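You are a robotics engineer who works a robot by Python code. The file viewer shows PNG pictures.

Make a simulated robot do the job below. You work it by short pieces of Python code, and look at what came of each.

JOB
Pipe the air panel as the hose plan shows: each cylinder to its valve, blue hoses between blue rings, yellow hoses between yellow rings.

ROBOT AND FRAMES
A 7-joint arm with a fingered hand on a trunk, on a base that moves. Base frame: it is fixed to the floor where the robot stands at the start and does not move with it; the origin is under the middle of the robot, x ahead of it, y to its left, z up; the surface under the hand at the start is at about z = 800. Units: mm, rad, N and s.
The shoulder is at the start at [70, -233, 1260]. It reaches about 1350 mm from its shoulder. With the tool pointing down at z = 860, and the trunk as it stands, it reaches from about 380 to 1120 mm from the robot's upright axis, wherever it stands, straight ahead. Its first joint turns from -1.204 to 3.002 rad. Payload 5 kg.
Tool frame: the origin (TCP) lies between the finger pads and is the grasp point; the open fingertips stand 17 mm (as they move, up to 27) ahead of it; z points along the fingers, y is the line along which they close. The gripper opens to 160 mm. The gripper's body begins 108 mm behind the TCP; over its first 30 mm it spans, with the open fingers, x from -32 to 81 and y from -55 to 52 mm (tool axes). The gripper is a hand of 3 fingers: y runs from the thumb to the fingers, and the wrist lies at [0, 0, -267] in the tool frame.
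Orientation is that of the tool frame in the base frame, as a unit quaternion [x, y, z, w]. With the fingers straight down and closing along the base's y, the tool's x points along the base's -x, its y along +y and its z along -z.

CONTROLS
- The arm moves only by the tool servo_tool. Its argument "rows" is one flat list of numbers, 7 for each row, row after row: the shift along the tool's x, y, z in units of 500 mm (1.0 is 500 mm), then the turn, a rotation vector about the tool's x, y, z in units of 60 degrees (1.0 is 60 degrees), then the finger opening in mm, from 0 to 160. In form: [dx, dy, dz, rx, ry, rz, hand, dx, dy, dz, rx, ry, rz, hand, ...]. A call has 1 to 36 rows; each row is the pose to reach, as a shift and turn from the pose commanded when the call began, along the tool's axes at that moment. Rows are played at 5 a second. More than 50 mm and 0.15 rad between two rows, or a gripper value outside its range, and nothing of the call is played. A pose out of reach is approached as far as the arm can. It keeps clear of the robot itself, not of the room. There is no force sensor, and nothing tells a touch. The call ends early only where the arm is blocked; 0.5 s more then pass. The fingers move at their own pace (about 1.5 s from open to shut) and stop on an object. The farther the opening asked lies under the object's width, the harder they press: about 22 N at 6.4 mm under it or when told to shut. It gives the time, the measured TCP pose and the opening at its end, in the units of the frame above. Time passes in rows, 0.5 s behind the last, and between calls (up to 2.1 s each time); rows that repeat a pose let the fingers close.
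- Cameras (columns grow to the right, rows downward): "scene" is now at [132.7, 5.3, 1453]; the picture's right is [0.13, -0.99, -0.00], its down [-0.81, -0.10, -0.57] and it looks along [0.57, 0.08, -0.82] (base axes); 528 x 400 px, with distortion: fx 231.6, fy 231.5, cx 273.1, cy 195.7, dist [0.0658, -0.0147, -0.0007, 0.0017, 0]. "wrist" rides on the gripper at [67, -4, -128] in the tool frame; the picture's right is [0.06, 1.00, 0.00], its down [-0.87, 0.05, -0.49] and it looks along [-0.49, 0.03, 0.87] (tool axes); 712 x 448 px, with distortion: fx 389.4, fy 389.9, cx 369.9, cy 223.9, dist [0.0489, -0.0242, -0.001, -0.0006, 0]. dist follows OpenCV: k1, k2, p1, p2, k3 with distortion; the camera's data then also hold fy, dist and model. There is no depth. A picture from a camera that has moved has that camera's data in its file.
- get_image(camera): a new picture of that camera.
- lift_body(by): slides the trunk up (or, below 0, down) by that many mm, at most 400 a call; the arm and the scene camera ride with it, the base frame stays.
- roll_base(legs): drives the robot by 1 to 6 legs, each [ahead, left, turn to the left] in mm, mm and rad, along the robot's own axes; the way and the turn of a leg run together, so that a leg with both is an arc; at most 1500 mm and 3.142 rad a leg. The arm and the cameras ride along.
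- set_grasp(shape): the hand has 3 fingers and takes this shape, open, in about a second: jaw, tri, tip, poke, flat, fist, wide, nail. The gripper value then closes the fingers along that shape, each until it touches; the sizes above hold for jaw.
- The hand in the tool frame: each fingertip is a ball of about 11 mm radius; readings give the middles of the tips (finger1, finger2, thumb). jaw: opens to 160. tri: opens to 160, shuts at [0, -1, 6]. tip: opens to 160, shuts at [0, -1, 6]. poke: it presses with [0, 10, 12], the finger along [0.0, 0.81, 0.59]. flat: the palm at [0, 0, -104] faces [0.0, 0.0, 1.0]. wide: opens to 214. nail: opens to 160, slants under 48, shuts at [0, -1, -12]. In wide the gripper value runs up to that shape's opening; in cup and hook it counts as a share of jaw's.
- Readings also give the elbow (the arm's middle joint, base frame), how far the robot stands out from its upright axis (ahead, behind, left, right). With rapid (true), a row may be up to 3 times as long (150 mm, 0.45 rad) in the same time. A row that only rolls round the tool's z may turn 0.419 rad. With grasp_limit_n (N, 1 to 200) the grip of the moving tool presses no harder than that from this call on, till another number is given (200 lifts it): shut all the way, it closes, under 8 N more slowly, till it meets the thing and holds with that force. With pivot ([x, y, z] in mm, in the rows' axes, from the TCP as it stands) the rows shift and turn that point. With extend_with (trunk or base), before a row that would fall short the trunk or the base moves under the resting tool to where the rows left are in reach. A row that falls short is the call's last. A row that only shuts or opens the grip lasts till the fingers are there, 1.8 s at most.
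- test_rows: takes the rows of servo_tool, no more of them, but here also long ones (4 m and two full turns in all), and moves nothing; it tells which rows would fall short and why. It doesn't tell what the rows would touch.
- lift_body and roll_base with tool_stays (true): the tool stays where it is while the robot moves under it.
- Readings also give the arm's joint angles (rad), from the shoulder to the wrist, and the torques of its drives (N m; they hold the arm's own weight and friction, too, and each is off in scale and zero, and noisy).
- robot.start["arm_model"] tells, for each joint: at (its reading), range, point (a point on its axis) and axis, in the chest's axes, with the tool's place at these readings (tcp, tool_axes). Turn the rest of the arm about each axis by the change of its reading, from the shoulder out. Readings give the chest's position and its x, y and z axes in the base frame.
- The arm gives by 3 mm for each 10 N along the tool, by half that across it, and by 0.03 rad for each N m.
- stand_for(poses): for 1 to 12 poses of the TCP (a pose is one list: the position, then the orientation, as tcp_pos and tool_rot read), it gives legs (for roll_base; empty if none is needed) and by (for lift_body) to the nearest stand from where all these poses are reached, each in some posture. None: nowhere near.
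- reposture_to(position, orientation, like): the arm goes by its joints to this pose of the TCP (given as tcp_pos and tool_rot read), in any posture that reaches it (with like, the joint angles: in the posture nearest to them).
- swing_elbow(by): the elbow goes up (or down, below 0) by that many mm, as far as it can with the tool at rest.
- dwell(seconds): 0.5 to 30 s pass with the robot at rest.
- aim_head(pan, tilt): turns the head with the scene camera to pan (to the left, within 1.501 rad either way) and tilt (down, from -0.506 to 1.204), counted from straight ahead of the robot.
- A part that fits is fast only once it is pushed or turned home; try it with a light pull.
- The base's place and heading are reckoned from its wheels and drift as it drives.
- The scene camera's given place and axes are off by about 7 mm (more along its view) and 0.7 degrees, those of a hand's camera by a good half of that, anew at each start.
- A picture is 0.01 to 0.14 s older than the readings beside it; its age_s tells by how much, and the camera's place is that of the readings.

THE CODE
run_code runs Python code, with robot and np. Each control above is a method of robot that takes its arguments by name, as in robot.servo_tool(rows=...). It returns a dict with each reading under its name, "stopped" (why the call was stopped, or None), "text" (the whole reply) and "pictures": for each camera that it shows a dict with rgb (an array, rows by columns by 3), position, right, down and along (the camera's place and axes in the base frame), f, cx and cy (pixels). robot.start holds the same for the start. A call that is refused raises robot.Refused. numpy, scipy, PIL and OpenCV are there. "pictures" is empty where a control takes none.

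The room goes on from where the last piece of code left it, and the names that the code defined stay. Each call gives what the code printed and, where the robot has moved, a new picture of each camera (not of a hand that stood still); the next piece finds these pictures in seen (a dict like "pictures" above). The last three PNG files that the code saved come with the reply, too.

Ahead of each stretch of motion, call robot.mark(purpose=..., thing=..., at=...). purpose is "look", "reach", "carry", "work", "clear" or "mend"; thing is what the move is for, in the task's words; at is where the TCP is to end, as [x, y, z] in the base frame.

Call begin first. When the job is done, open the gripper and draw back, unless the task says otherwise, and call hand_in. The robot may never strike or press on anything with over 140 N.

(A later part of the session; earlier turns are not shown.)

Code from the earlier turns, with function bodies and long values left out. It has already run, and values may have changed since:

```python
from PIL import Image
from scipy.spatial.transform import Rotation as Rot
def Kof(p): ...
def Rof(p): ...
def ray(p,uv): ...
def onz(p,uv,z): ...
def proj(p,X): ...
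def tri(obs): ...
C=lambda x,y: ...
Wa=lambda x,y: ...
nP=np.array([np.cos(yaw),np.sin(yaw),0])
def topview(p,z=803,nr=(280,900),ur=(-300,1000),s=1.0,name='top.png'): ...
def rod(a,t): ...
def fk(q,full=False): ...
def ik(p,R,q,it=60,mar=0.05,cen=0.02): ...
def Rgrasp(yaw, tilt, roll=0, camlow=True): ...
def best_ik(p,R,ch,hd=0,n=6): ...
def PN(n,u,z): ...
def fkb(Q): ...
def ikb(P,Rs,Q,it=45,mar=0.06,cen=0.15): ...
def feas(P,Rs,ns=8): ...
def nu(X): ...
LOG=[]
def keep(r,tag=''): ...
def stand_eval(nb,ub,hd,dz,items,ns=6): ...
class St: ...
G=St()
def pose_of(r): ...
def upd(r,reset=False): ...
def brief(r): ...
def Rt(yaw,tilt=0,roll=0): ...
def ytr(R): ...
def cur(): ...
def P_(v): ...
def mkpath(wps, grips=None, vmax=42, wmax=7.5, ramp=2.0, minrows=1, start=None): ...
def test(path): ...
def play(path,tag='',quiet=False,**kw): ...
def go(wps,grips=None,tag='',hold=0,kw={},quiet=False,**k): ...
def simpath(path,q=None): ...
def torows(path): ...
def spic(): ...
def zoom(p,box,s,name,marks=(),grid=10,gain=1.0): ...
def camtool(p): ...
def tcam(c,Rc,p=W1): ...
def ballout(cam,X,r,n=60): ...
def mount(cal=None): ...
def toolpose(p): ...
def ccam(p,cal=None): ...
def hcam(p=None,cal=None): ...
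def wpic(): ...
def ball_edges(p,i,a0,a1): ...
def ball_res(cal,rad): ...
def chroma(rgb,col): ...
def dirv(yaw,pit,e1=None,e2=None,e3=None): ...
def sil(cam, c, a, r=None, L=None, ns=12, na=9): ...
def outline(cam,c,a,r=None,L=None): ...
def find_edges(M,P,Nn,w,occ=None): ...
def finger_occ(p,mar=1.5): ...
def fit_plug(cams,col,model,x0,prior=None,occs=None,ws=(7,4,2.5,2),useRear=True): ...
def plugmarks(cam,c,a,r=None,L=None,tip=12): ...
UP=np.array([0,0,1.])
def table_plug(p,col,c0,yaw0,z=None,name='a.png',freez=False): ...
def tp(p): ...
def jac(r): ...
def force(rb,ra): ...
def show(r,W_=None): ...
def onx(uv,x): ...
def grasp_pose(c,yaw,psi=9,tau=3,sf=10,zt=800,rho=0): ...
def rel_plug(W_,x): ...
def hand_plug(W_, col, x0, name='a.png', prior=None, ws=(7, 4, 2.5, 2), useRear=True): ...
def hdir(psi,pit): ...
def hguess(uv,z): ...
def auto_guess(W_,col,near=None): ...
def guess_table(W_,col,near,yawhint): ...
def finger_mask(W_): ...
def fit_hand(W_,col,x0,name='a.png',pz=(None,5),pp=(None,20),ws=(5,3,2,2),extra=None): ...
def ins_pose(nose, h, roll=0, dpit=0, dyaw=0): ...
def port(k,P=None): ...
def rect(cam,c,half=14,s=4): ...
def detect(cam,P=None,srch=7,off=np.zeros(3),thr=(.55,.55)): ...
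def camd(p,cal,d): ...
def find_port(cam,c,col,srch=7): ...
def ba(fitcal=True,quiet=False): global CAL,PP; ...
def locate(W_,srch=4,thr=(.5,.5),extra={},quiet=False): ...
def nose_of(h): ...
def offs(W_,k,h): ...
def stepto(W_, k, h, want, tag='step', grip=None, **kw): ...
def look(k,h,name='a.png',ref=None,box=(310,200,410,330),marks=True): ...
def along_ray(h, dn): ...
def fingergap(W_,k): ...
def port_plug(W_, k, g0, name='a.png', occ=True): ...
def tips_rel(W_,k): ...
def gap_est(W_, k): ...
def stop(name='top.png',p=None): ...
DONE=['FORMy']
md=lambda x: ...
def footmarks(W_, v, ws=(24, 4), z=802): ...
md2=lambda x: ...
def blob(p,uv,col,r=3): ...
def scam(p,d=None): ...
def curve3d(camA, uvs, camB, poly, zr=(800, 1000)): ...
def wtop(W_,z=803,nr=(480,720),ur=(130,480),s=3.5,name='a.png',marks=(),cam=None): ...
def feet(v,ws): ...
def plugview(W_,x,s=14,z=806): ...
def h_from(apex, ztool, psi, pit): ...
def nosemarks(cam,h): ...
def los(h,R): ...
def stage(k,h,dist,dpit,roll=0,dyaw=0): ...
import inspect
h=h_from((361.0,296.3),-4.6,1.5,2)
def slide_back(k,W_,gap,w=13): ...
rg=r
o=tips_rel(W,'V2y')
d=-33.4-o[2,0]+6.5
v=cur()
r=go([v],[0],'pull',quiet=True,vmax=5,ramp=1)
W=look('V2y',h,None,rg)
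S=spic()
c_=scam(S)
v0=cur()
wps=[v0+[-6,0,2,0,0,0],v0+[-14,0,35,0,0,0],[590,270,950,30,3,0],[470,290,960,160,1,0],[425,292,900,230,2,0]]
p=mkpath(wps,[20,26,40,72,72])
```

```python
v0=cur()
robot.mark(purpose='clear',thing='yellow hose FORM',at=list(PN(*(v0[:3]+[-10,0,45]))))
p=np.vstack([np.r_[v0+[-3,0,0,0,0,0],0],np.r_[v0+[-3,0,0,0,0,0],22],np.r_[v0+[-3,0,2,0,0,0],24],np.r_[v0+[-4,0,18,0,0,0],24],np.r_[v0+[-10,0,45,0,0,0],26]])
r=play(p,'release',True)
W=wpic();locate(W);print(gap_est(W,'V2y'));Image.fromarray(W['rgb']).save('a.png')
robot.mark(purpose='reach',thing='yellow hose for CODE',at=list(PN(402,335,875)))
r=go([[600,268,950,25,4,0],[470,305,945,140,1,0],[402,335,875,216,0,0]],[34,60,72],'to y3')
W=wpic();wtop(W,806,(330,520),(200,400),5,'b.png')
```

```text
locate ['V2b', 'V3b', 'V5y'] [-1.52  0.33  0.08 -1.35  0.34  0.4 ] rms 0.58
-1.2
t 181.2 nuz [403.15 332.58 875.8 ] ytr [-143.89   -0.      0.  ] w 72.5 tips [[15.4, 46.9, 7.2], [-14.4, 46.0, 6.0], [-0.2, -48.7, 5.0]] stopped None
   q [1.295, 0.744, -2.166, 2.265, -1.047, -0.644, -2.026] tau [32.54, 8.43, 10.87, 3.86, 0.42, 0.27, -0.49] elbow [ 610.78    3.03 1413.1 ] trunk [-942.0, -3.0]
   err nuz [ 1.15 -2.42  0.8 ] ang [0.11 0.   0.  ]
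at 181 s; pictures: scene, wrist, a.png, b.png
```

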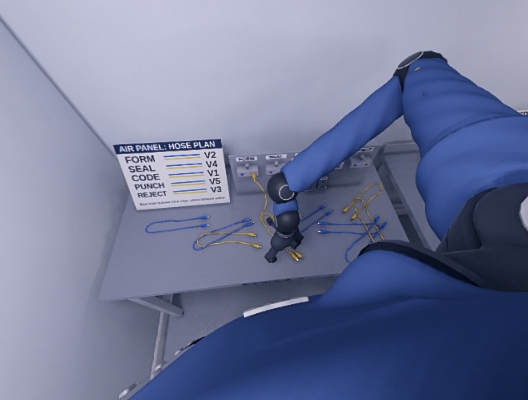

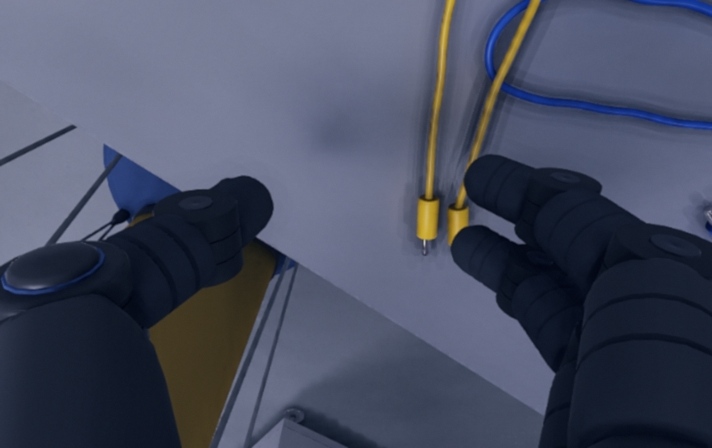

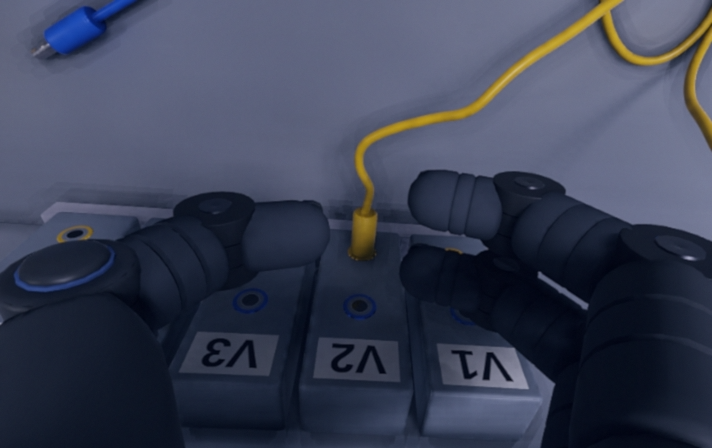

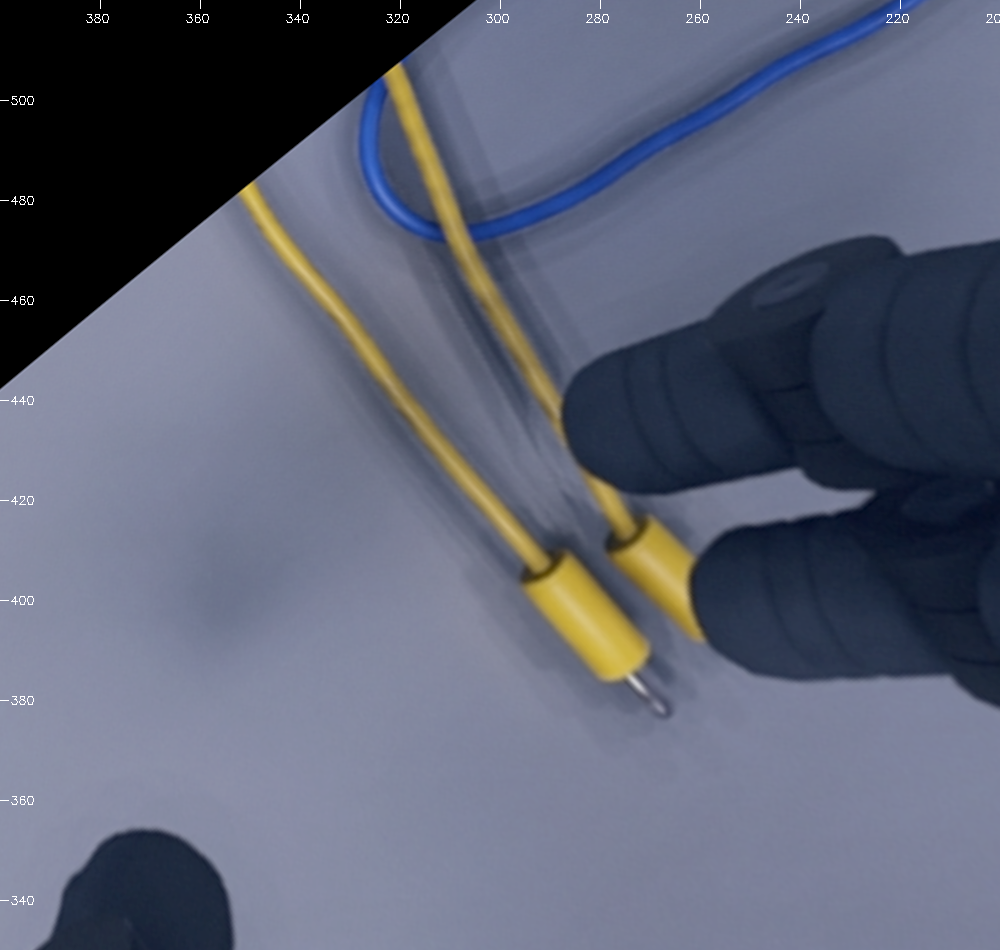

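```python
W70=W
print('true',tp(W),'cmd',cur())
xA=table_plug(W,'y',(397,282),-139,name='a.png')
for i,(tag,r_) in enumerate(LOG[:33]):
    R_=Rot.from_quat(r_['tool_rot']).as_matrix()
    print(i,tag,nu(np.array(r_['tcp_pos'])).round(1),ytr(R_).round(1),r_['gripper_width'],r_['fingertips'])
```

```text
true [403.1  333.28 875.3  215.95  -0.09   0.13] cmd [402. 335. 875. 216.   0.   0.]
plug [ 397.13  283.17 -139.56  805.97   -0.23] rms 0.62 n 37
0 tip34 [ 677.7  148.2 1179.1] [19.2 -0.1  0.1] 33.1 [[14.7, 26.9, 5.8], [-14.8, 25.7, 5.2], [0.1, -28.1, 5.4]]
1 head [ 678.   148.2 1179. ] [19.2 -0.1  0.1] 33.1 [[14.7, 26.9, 5.8], [-14.8, 25.7, 5.2], [0.1, -28.1, 5.4]]
2 nail28 [ 678.   148.2 1179. ] [19.2 -0.1  0.1] 30.8 [[15.1, 23.8, -11.8], [-15.3, 24.6, -12.1], [0.2, -29.6, -11.7]]
3 hover y1 [439.6 589.1 897.6] [-57.    0.3   0.1] 29.0 [[14.9, 25.4, 6.5], [-14.5, 24.9, 5.4], [-0.2, -26.8, 5.1]]
4 low hover [414.6 572.8 835.8] [-60.    4.2  -1. ] 20.6 [[14.2, 21.5, 7.1], [-14.3, 22.3, 6.8], [-0.4, -23.0, 5.1]]
5 down [417.6 574.8 819.7] [-60.1   3.6  -0.7] 19.8 [[14.6, 20.2, 5.0], [-14.9, 20.3, 7.0], [0.2, -21.8, 5.6]]
6 close12 [416.2 573.7 818.2] [-60.    4.   -0.9] 9.6 [[15.1, 11.2, 4.1], [-14.8, 9.4, 2.8], [0.2, -7.2, 0.7]]
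7 up [417.9 574.9 823.6] [-60.9   3.6  -0.9] 14.9 [[15.6, 19.1, 6.7], [-14.5, 19.2, 6.1], [0.5, -19.2, 4.9]]
8 feel [418.2 573.5 819.6] [-60.9   3.5  -0.8] 15.5 [[15.2, 18.3, 6.1], [-14.5, 19.2, 6.1], [0.5, -19.2, 4.9]]
9 feel [418.5 573.6 819.7] [-61.    3.6  -0.7] 16.3 [[15.2, 18.3, 6.1], [-14.5, 19.2, 6.1], [0.5, -19.2, 4.9]]
10 centre [415.2 572.5 820.4] [-56.2   3.3  -0.7] 16.1 [[15.0, 20.8, 6.8], [-14.5, 19.2, 6.1], [0.5, -19.2, 4.9]]
11 close [417.7 572.8 819.6] [-56.2   3.3  -0.7] 1.1 [[15.5, 7.2, 5.7], [-14.9, 11.7, 6.0], [-0.8, -13.1, 4.6]]
12 lift [416.7 573.  848.3] [-56.2   3.4  -0.8] 0.2 [[15.0, 3.8, 5.9], [-13.9, 5.9, 5.0], [-0.3, -7.2, 3.2]]
13 nail hover [416.4 573.7 833.8] [-56.2   3.4  -0.8] 79.7 [[15.4, 43.7, 1.0], [-14.6, 41.2, -0.6], [-0.3, -56.6, 4.8]]
14 nail open [409.4 565.2 835. ] [-53.9   3.3  -0.8] 49.3 [[15.0, 34.7, -9.8], [-15.4, 34.8, -10.6], [0.4, -37.1, -12.3]]
15 nail open [400.2 557.8 836.2] [-51.8   2.9  -0.5] 70.4 [[15.1, 45.8, 5.3], [-14.5, 45.0, 5.2], [0.9, -46.7, 3.6]]
16 nail open [393.  550.6 837. ] [-49.5   3.1  -0.3] 88.3 [[15.2, 55.3, 5.4], [-15.1, 55.3, 6.4], [-0.1, -56.5, 5.4]]
17 gap [392.4 549.4 819.5] [-49.5   3.2  -0.3] 71.8 [[15.0, 46.7, 6.4], [-15.0, 47.4, 5.4], [0.0, -47.7, 4.9]]
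18 sweep [395.1 551.3 820.2] [-49.5   3.1  -0.3] 66.9 [[14.6, 41.9, 2.4], [-15.2, 41.7, 2.4], [0.1, -43.3, 0.7]]
19 sweep [392.8 550.5 812.4] [-49.6   3.1  -0.2] 61.0 [[15.2, 37.7, -2.1], [-15.5, 39.5, -2.8], [0.3, -39.0, -4.2]]
20 sweep [393.7 549.5 806.6] [-49.6   3.   -0.2] 50.4 [[15.4, 34.1, -11.4], [-15.4, 33.1, -9.7], [-0.1, -35.3, -12.1]]
21 sweep [393.1 549.7 805. ] [-49.5   3.2  -0.2] 24.0 [[14.9, 23.2, -11.8], [-15.2, 21.7, -12.2], [0.2, -22.5, -14.5]]
22 centre [400.2 554.6 803.3] [-53.    2.9  -0.9] 22.1 [[15.3, 21.1, -12.3], [-14.9, 22.3, -10.7], [-0.2, -23.5, -13.0]]
23 touch [399.2 555.  801.6] [-53.    2.8  -0.8] 22.2 [[15.4, 19.7, -11.3], [-14.9, 22.3, -10.7], [-0.2, -23.5, -13.0]]
24 touch [399.5 554.6 800.9] [-53.    2.6  -0.7] 22.1 [[15.3, 20.5, -13.0], [-14.9, 22.3, -10.7], [-0.2, -23.5, -13.0]]
25 close [399.5 555.8 799.9] [-53.1   2.7  -0.8] 4.2 [[15.1, 10.9, -13.2], [-14.9, 11.0, -11.7], [0.4, -14.6, -12.6]]
26 reopen [398.8 557.1 800.9] [-52.9   2.7  -0.7] 29.3 [[15.1, 27.2, -12.9], [-15.3, 27.0, -12.5], [0.3, -28.9, -13.3]]
27 drag [383.9 546.3 803.3] [-53.2   2.6  -0.4] 35.6 [[15.1, 29.8, -11.0], [-15.3, 27.0, -12.5], [0.3, -28.9, -13.3]]
28 liftoff [384.6 545.6 811.6] [-53.1   2.8  -0.9] 28.3 [[14.8, 25.4, -12.1], [-15.0, 24.1, -12.5], [-0.6, -25.9, -12.9]]
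29 down [394.9 554.3 800. ] [-57.9   2.1  -0.6] 25.8 [[14.8, 23.0, -11.9], [-15.1, 23.3, -12.5], [0.3, -24.4, -13.0]]
30 close [395.  553.9 799.7] [-57.7   2.1  -0.6] 2.2 [[14.5, 6.1, -12.3], [-14.3, 12.0, -11.9], [-0.1, -16.3, -12.7]]
31 lift [395.  555.5 839.3] [-57.9   2.1  -0.5] 0.0 [[14.9, 5.3, -11.6], [-14.4, 11.8, -11.7], [0.4, -15.0, -13.3]]
32 carry [605.1 419.7 978.1] [ 1.9 11.1 -0.4] 0.0 [[15.2, 6.3, -11.8], [-14.4, 11.8, -11.7], [0.4, -15.0, -13.3]]
at 181 s; pictures: a.png
```

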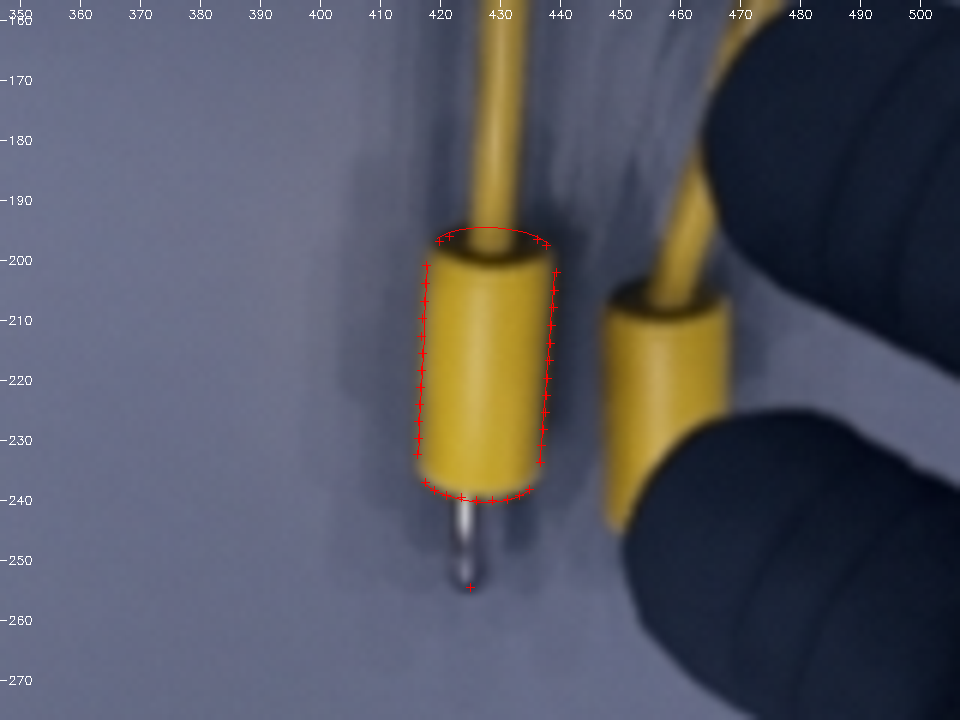

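```python
def f2pose(c,yaw,lat,ax,z,hy,w,tilt=0):
    # tool pose that has finger2's tip at (lat, ax) in the frame of a plug lying at c with heading yaw
    a=dirv(yaw,0);m=np.cross(UP,a);F=PN(c[0],c[1],0)+a*ax+m*lat
    p=F-Rt(hy,tilt)@np.array([-15,w/2+10.5,0]);p=nu(p);return np.array([p[0],p[1],z,hy,tilt,0])
cA=xA[:2];yA=xA[2]%360
w1=f2pose(cA,yA,10,-24,835,215,72);w2=f2pose(cA,yA,10,-24,820,215,72);w3=f2pose(cA,yA,19,-17,820,217,72);w4=f2pose(cA,yA,27,0,820,220,72);w5=f2pose(cA,yA,62,5,820,222,72)
print(w1,w2,w3,w4,w5)
robot.mark(purpose='reach',thing='yellow hose for CODE, part its two plugs',at=list(P_(w5)))
p=np.vstack([mkpath([w1,w2],[72,72],vmax=20,ramp=1.5),mkpath([w3,w4,w5],[72]*3,vmax=13,ramp=1,start=w2)])
r0=G.r;r=play(p,'part')
W=wpic();wtop(W,806,(330,520),(180,380),5,'b.png');print(force(r,r0))
```

```text
[407.5  337.82 835.   215.     0.     0.  ] [407.5  337.82 820.   215.     0.     0.  ] [406.39 325.9  820.   217.     0.     0.  ] [396.25 307.88 820.   220.     0.     0.  ] [413.58 277.33 820.   222.     0.     0.  ]
t 183.9 nuz [414.31 275.9  820.1 ] ytr [-137.73    0.11   -0.02] w 72.6 tips [[15.3, 46.1, 7.0], [-14.2, 47.0, 5.6], [-0.2, -48.7, 5.0]] stopped None
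   q [1.183, 0.88, -2.145, 2.175, -0.918, -0.677, -2.407] tau [27.54, 11.1, 9.54, 4.07, 0.49, 0.06, -0.36] elbow [ 564.9   -73.83 1390.4 ] trunk [-942.0, -3.0]
   err nuz [ 0.73 -1.43  0.1 ] ang [ 0.27  0.11 -0.02]
[2.59 2.73 3.04]
at 184 s; pictures: scene, wrist, b.png
```

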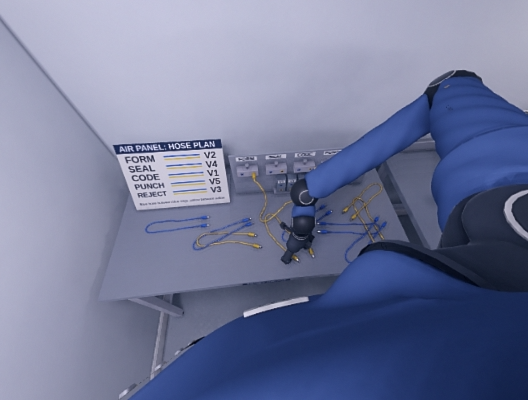

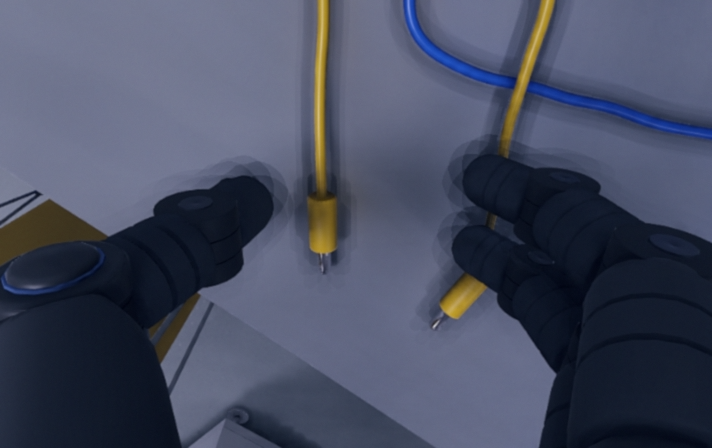

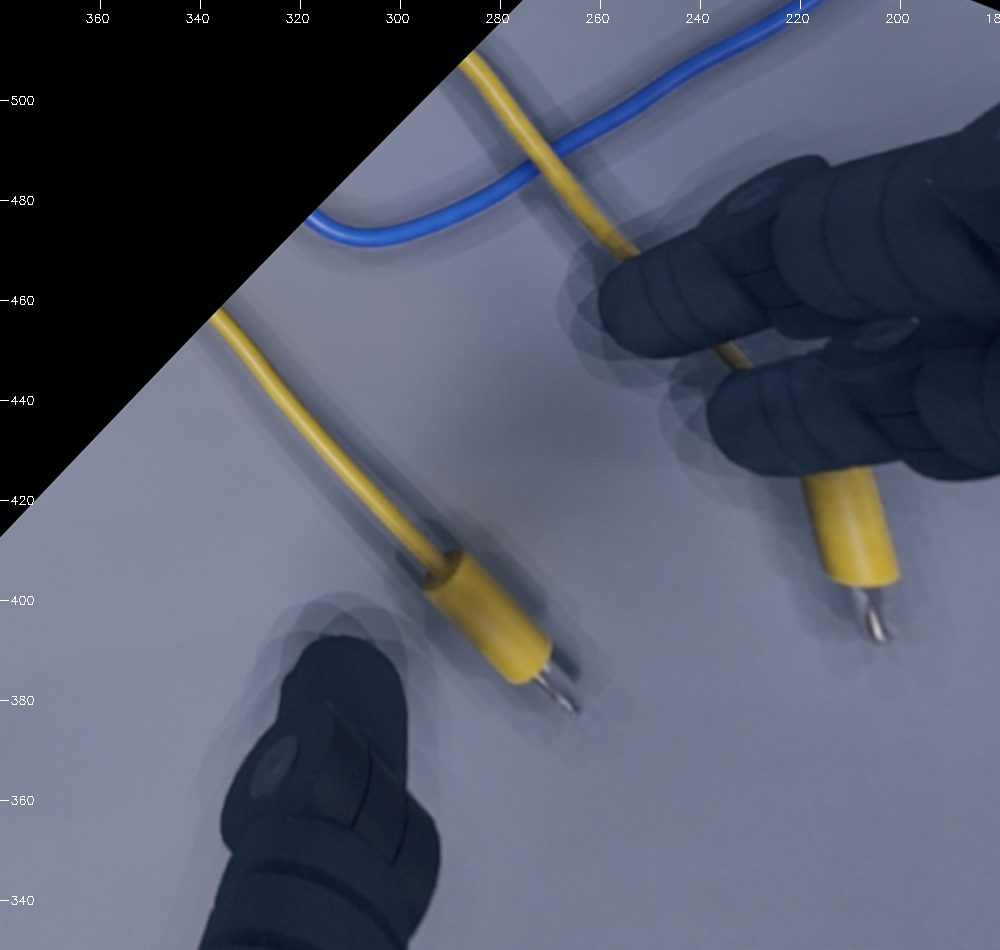

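```python
xA=table_plug(W,'y',(397,282.5),-139.5,name=None);cA=xA[:2];yA=xA[2]%360
vg=grasp_pose(cA,yA,psi=9,sf=9,tau=2);print(vg,cur(),tp(W))
v0=cur();m_=nu(np.cross(UP,dirv(yA,0)))
def mix(f,z,dl=0):
    v=v0+(vg-v0)*f;v[2]=z;v[:2]+=m_[:2]*dl;return v
robot.mark(purpose='reach',thing='yellow hose for CODE',at=list(P_(vg)))
p=[np.r_[mix(.3,820),60],np.r_[mix(.7,818,-3),48],np.r_[mix(1,813,-4),36],np.r_[mix(1,808,-2),24],np.r_[mix(1,805),24]]
r=play(p,'sink');W=wpic();x2=table_plug(W,'y',cA,yA,name=None);print(rel_plug(W,x2).round(1),tp(W),force(r,r0))
wtop(W,806,(340,480),(210,350),6,'b.png',feet(vg,[24]))
```

```text
plug [ 396.73  282.59 -136.51  805.27   -0.29] rms 0.58 n 37
[402.87 289.7  800.9  232.48   1.98  -0.31] [413.58 277.33 820.   222.     0.     0.  ] [417.05 275.86 819.14 222.18   0.03   0.03]
t 185.4 nuz [402.72 288.81 804.3 ] ytr [-127.45    1.96   -0.23] w 28.4 tips [[14.4, 23.4, -12.2], [-15.2, 24.2, -11.7], [0.0, -25.5, -13.2]] stopped None
   q [1.173, 0.817, -2.157, 2.145, -0.941, -0.66, -2.529] tau [29.92, 8.34, 7.71, 4.47, 0.03, 0.41, -0.2] elbow [ 575.11  -42.64 1373.4 ] trunk [-942.0, -3.0]
   err nuz [-0.15 -0.89 -0.7 ] ang [ 0.07 -0.01  0.08]
plug [394.79 281.97 224.33 805.16  -1.38] rms 0.76 n 37
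[[ 41.6  22.8  16.1]
 [ 12.4  27.7  16.7]
 [ 20.5 -23.6  17.8]] [404.27 288.92 804.55 232.4    2.05  -0.24] [2.71 1.57 2.41]
at 186 s; pictures: scene, wrist, b.png
```

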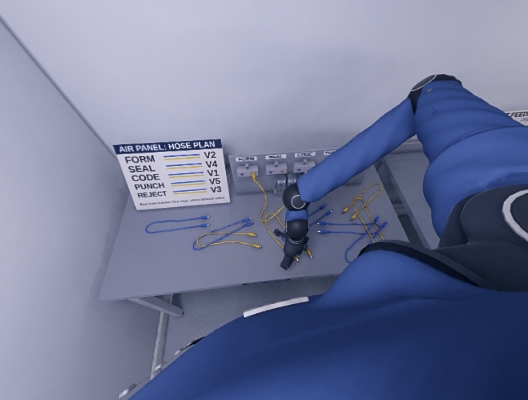

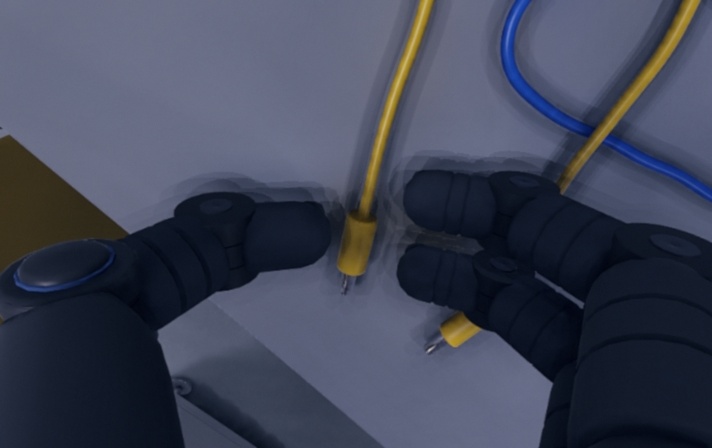

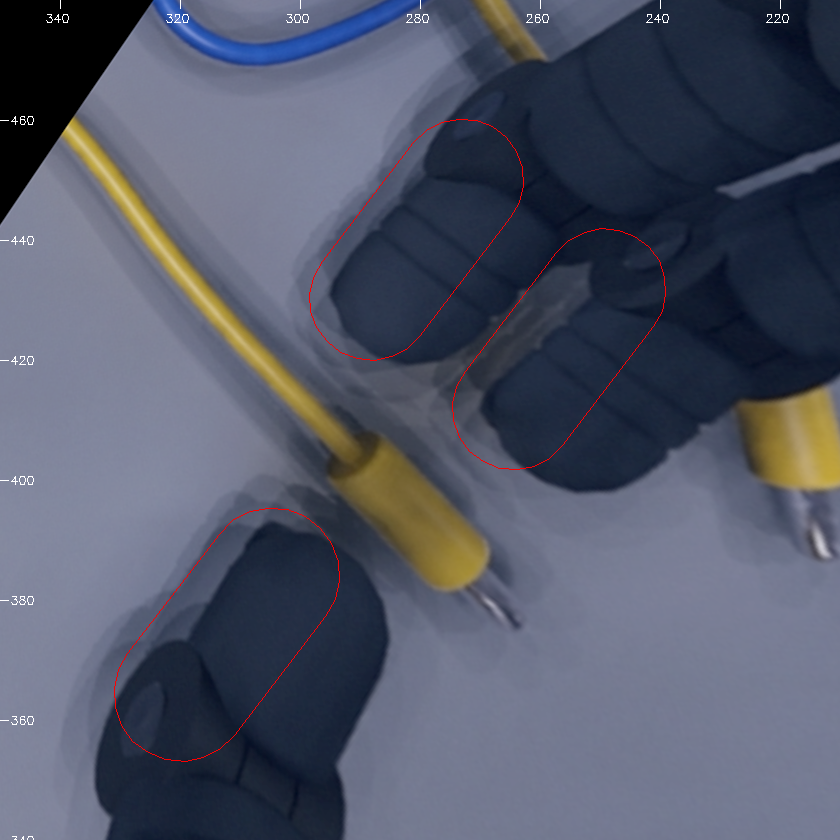

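```python
def grab(v,tag='grab',zt=799.5,w=24,lift=(806,814,823,835)):
    v=np.array(v,float);v[2]=zt;vm=v.copy();vm[2]=zt+1
    r1=play([np.r_[vm,w],np.r_[v,w],np.r_[v,w],np.r_[v,0],np.r_[v,0],np.r_[v,0]],tag,True,grasp_limit_n=5)
    print('closed',r1['gripper_width'],r1['fingertips'],nu(G.p))
    return r1
def lift(zs=(806,814,823,835)):
    v=cur();p=[np.r_[v[:2],z,v[3:],0] for z in zs];return play(p,'lift',True)
v=cur();a_=nu(dirv(yA,0));v[:2]+=a_[:2]*1.0-m_[:2]*2.0
r=grab(v);W=wpic();zoom(W,(310,180,420,320),6,'a.png',gain=1.5)
```

```text
closed 2.3 [[15.2, 7.5, -11.6], [-15.2, 12.0, -12.4], [-0.3, -15.3, -13.4]] [402.21 289.05 799.1 ]
at 189 s; pictures: scene, wrist, a.png
```

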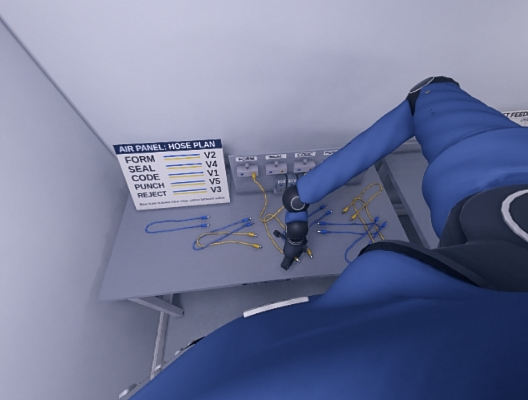

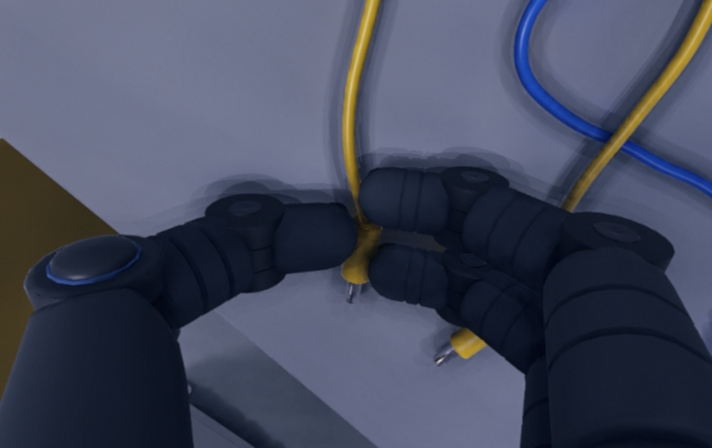

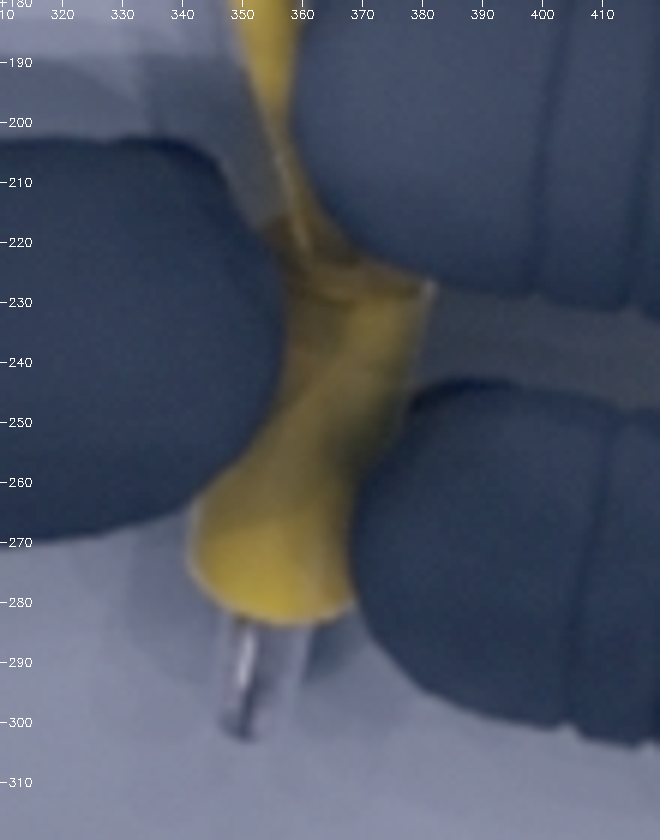

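```python
h0=np.array([-8,-1,-4.5,4,3.])
vs=stage('V1y',h0,60,4,roll=-14);print(vs)
robot.mark(purpose='carry',thing='yellow hose for CODE, plug to V1 yellow',at=list(P_(vs)))
r=lift();W=wpic();zoom(W,(310,180,420,320),6,'a.png',gain=1.5);print(r['gripper_width'],r['fingertips'])
v0=cur()
p=mkpath([[405,300,900,215,2,0],[450,345,990,130,3,-2],[545,335,990,40,5,-8],vs],[0]*4);print(len(p));simpath(p)
```

```text
[631.12 312.02 883.52   3.93   6.12 -14.43]
1.7 [[15.2, 7.5, -11.6], [-15.2, 10.4, -11.6], [-0.3, -15.3, -13.4]]
33
  ok [ 1.36  0.69 -2.04  1.89 -1.3  -0.47  1.49] elbow [ 628.89   29.72 1441.99]
at 190 s; pictures: scene, wrist, a.png
```

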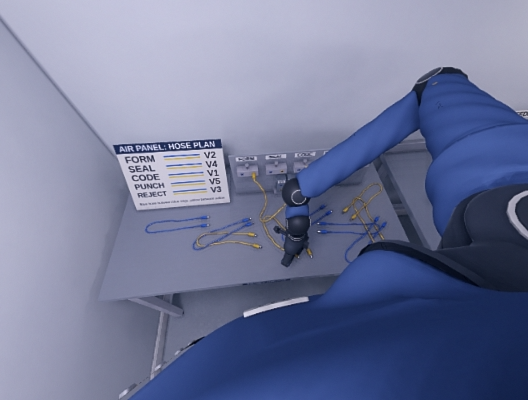

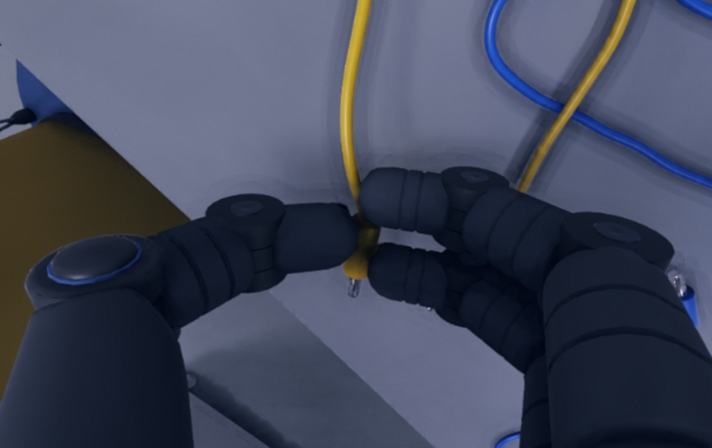

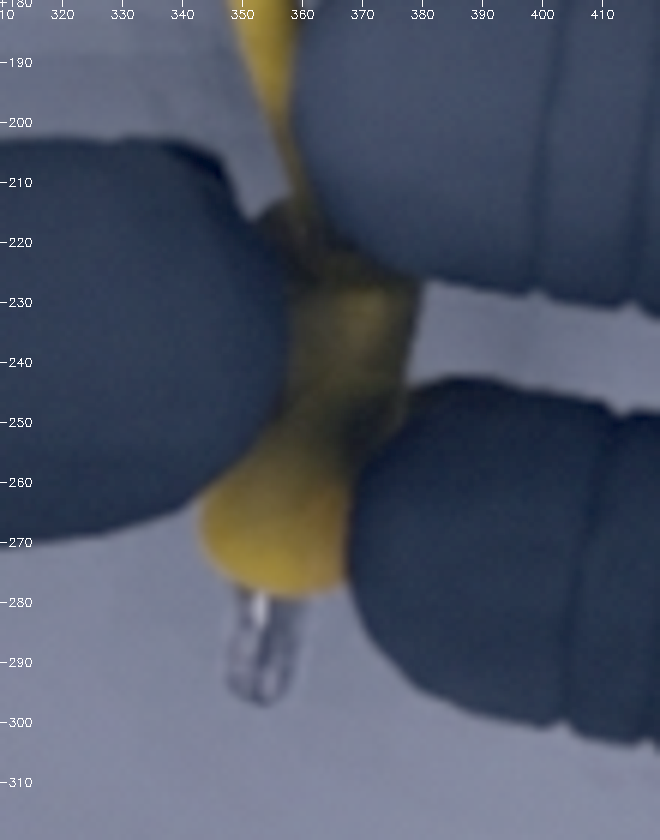

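```python
h=h_from((352.7,297.3),-1.5,4.5,6);print(h,nose_of(h))
vs=stage('V1y',h,70,2,roll=-14);print(vs)
r=go([[405,300,900,215,2,0],[450,345,990,130,3,-2],[545,335,990,40,5,-8],vs],[0]*4,'carry')
W=look('V1y',h,'a.png');stop('top.png')
```

```text
[-9.83 -1.72 -4.22  4.5   6.  ] [-35.61  -3.75  -1.5 ]
[621.12 313.   890.13   4.93   6.92 -14.58]
t 197.3 nuz [622.97 312.24 890.1 ] ytr [  4.96   6.87 -14.81] w 1.2 tips [[14.4, 6.1, -11.9], [-15.2, 10.4, -11.6], [-0.3, -15.3, -13.4]] stopped None
   q [1.424, 0.67, -2.117, 1.944, -1.276, -0.471, 1.548] tau [41.67, 4.75, 13.44, 0.07, -0.61, 0.23, -0.25] elbow [ 637.77   44.73 1465.6 ] trunk [-942.0, -3.0]
   err nuz [ 1.85 -0.76 -0.03] ang [ 0.03 -0.06 -0.23]
locate ['V1b', 'V2b', 'V4y', 'V5y'] [-1.24  0.03 -0.97 -0.26  0.51 -0.03] rms 0.47
nose - port [-48.39   7.19  46.22] plug yaw,pitch 0.1 2.0
  cmd-true [-1.83  0.87  0.69] w 1.2 [[14.4, 6.1, -11.9], [-15.2, 10.4, -11.6], [-0.3, -15.3, -13.4]] F
at 198 s; pictures: scene, wrist, a.png, top.png
```

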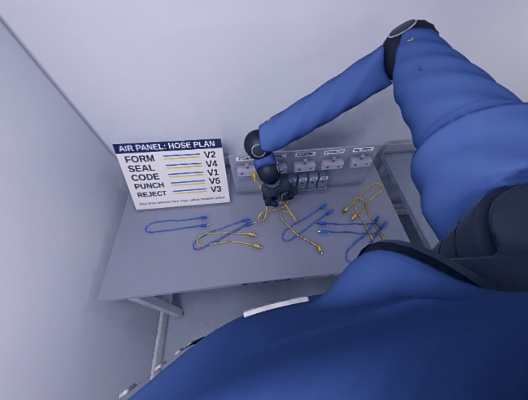

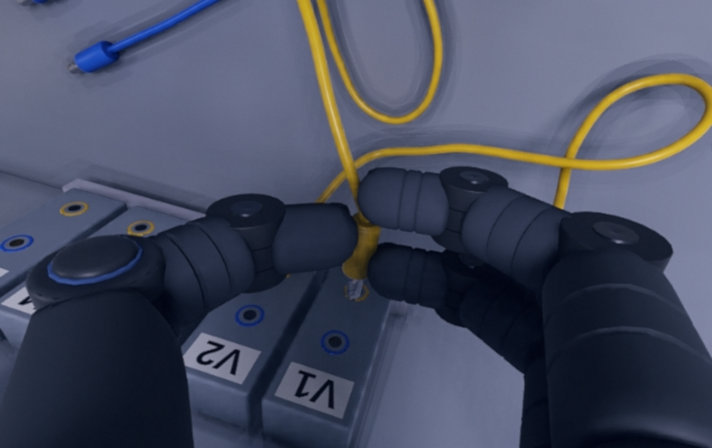

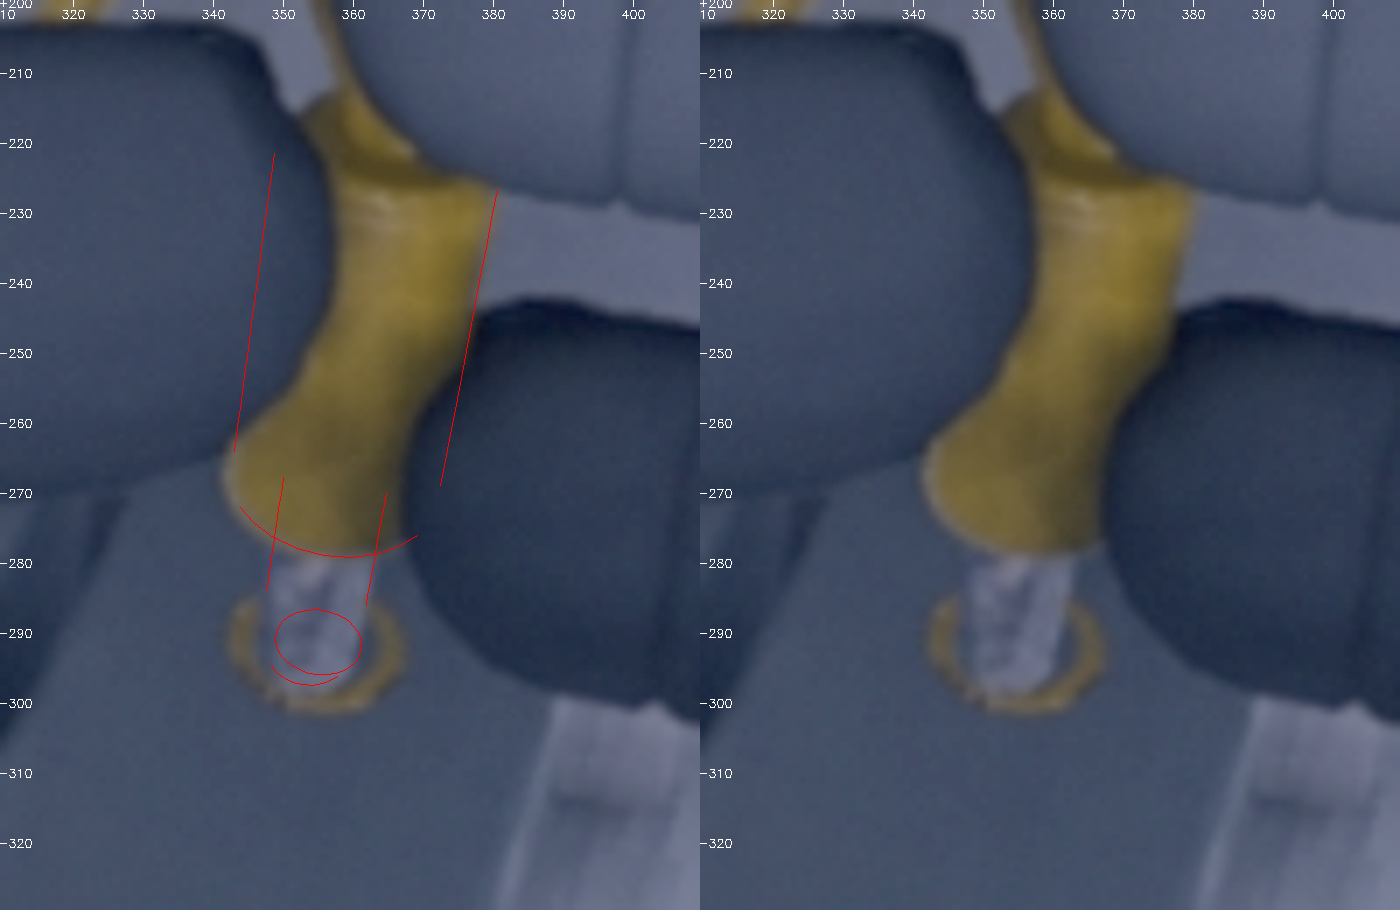

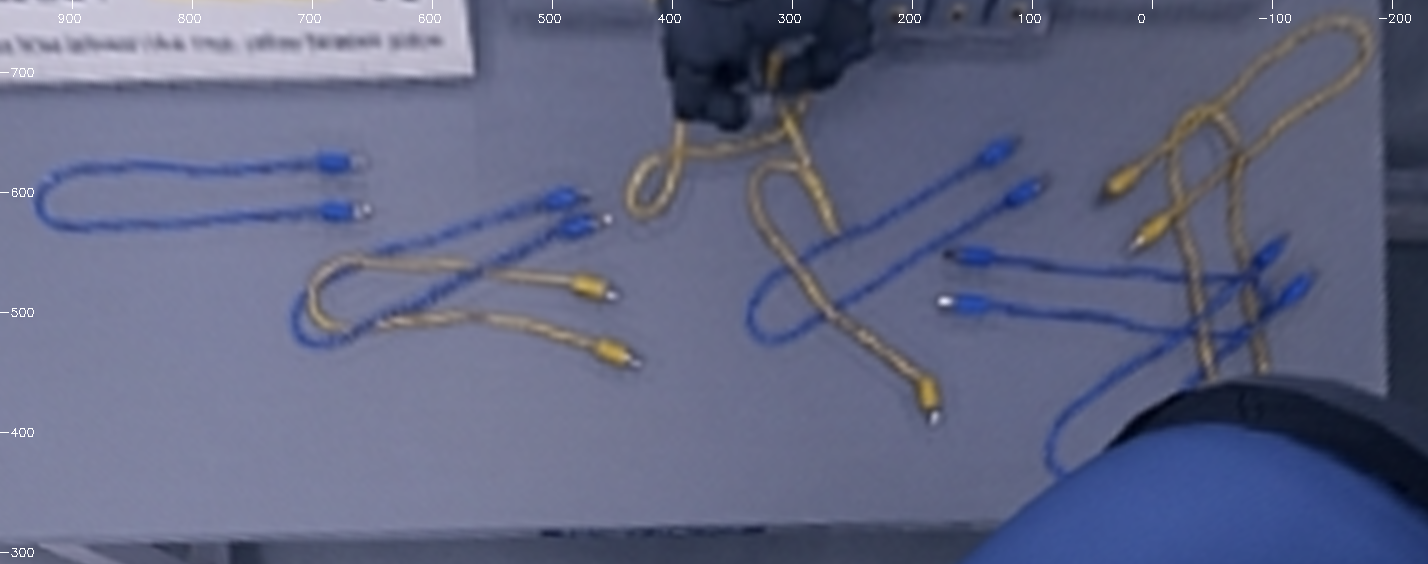

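```python
h=h_from((353.1,298.3),-1.3,5,6);print(h,nose_of(h))
vs=stage('V1y',h,10,1.5,roll=-14);vs[:3]+=[-1.0,0.4,0.0]
robot.mark(purpose='carry',thing='yellow hose for CODE, plug into V1 yellow',at=list(P_(vs)+nP*14-UP*7))
r=go([vs],[0],'stage',quiet=True,vmax=18);rref=r
W=look('V1y',h,'a.png');print(los(h,W['true'][1]))
```

```text
[-10.55  -1.29  -4.02   5.     6.  ] [-36.31  -3.54  -1.3 ]
locate ['V1b', 'V4y'] [ 0.76 -0.61  1.09 -1.27 -0.21  0.54] rms 0.55
nose - port [-5.64 -0.07  7.3 ] plug yaw,pitch 0.1 1.8
  cmd-true [-1.58  1.58 -0.36] w 1.2 [[14.4, 6.1, -11.9], [-15.2, 10.4, -11.6], [-0.3, -15.3, -13.4]] F 
[ 0.73 -0.11 -0.67]
at 200 s; pictures: scene, wrist, a.png
```

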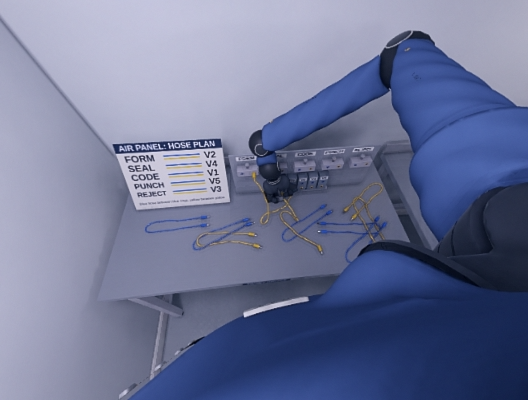

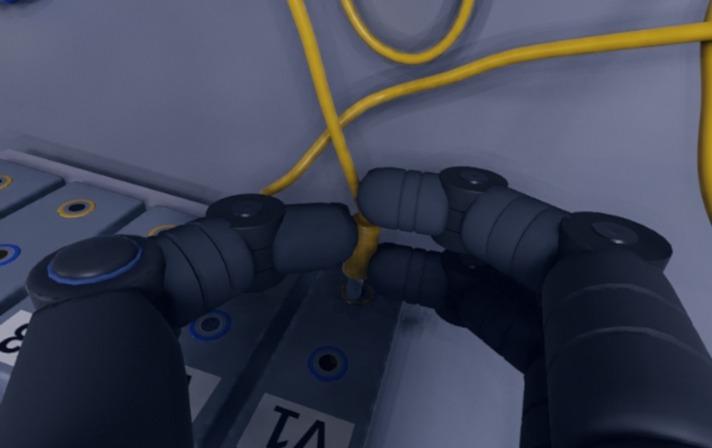

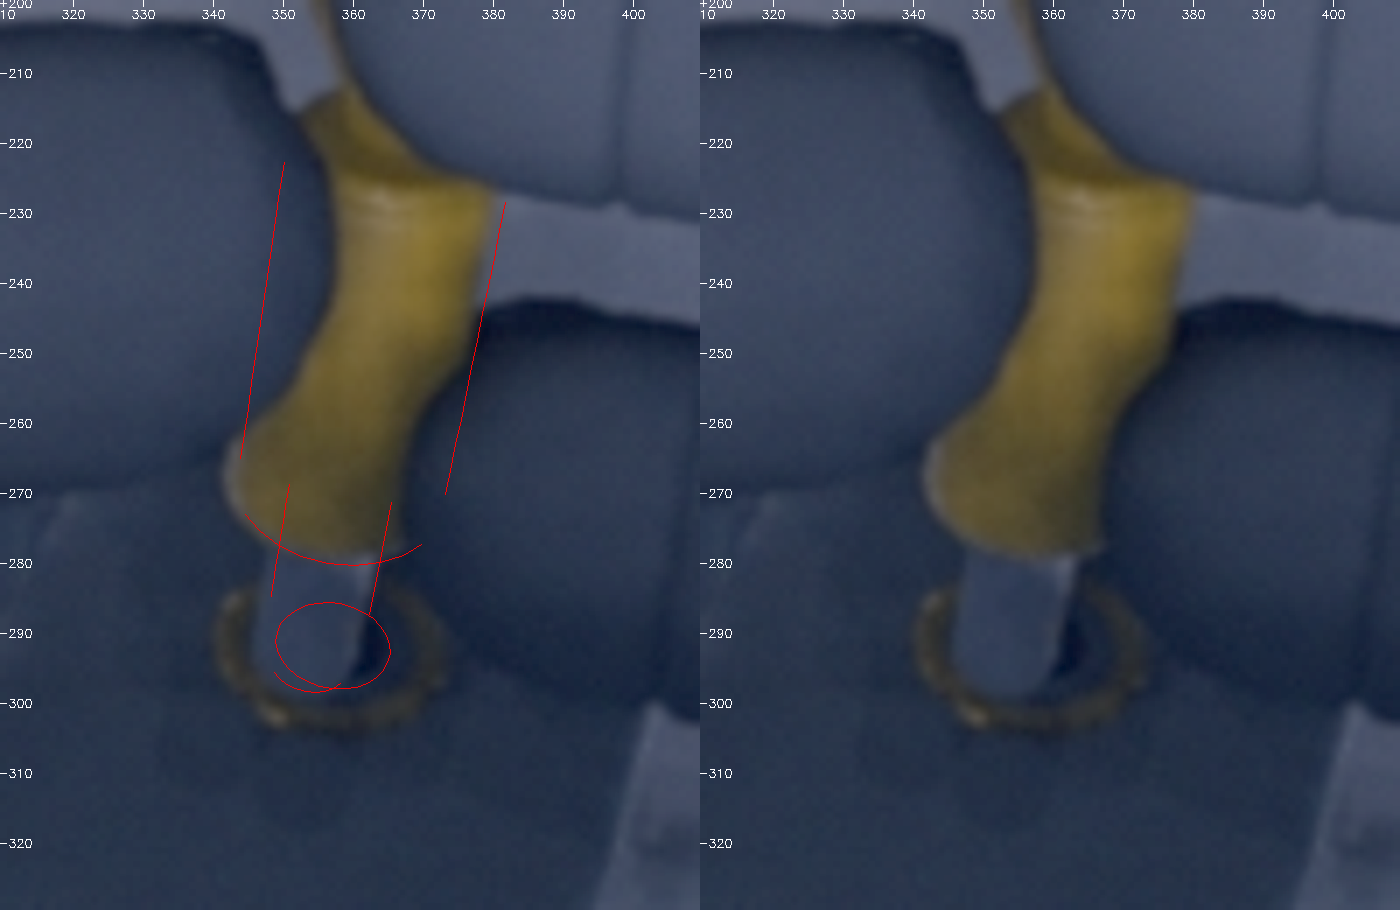

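```python
h=h_from((352.0,299.0),-1.3,4.5,6);offs(W,'V1y',h)
L=los(h,W['true'][1])
r=stepto(W,'V1y',h,np.array([1.1,0,0])+L*0.5,vmax=5,ramp=1)
W=look('V1y',h,'a.png',rref);fingergap(W,'V1y')
```

```text
nose - port [-5.2  -0.48  7.47] plug yaw,pitch 0.5 1.7
locate ['V1b', 'V4y'] [-0.03 -0.05  1.21 -0.65 -0.04  0.06] rms 0.4
nose - port [ 0.73  0.72 -1.14] plug yaw,pitch 0.5 1.6
  cmd-true [-0.83  0.81  0.41] w 1.2 [[14.4, 6.1, -11.9], [-15.2, 10.4, -11.6], [-0.3, -15.3, -13.4]] F [ 1.77  1.52 -6.18]
  tips to face [42.0, 13.1, 24.6]
at 202 s; pictures: scene, wrist, a.png
```

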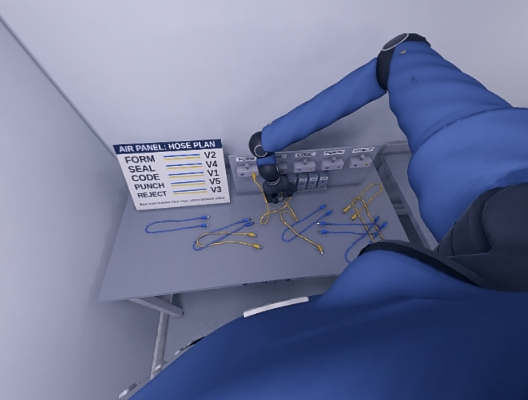

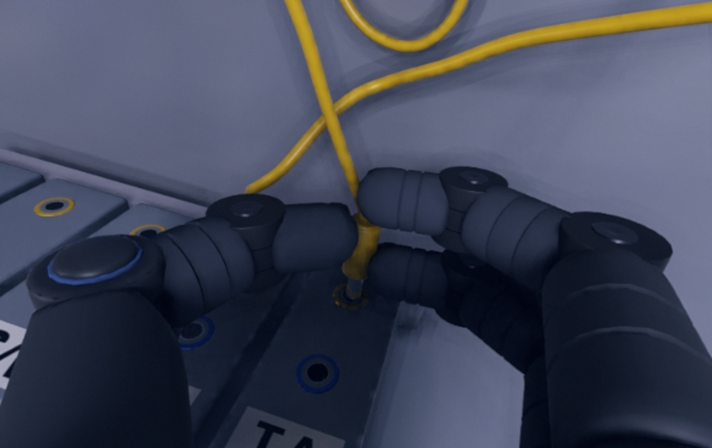

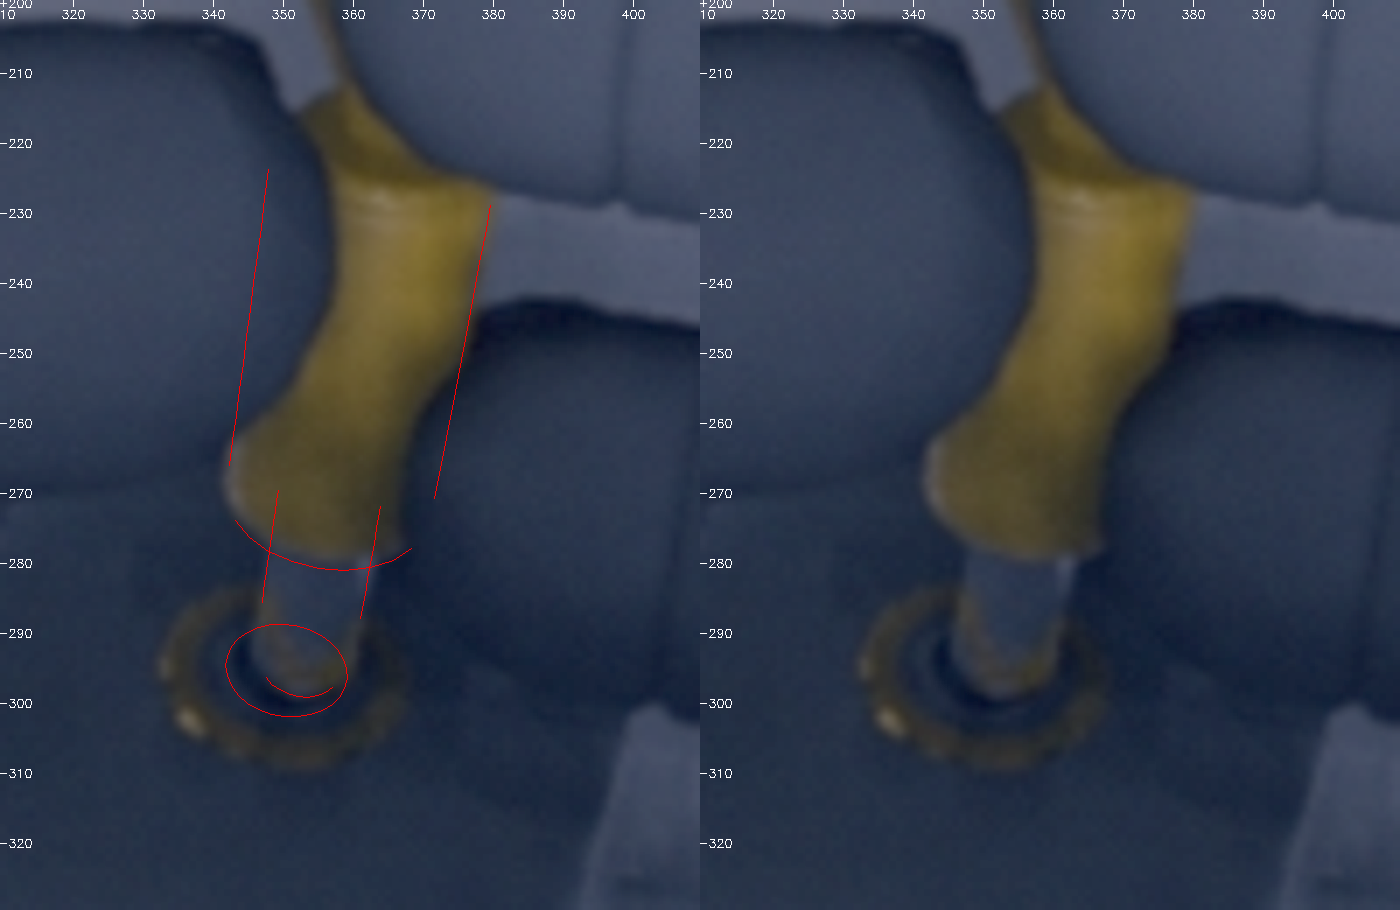

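```python
print('read-cmd now',nu(W['read'][0]-W['cmd'][0]),'true-read',nu(W['true'][0]-W['read'][0]))
print('stage read-cmd',nu(np.array(rref['tcp_pos']))-vs[:3])
W2=wpic();locate(W2);print(tp(W2),tp(W),nu(W2['true'][0]))
```

```text
read-cmd now [ 1.04 -1.6  -0.43] true-read [-0.2   0.79  0.02]
stage read-cmd [ 0.37 -1.4  -0.03]
locate ['V1b', 'V4y'] [-0.03 -0.06  1.2  -0.66 -0.04  0.06] rms 0.4
[670.88 305.67 841.08   5.55   6.5  -14.74] [670.88 305.67 841.08   5.55   6.5  -14.74] [670.91 305.54 842.31]
at 202 s; pictures: none, as the robot has not moved
```

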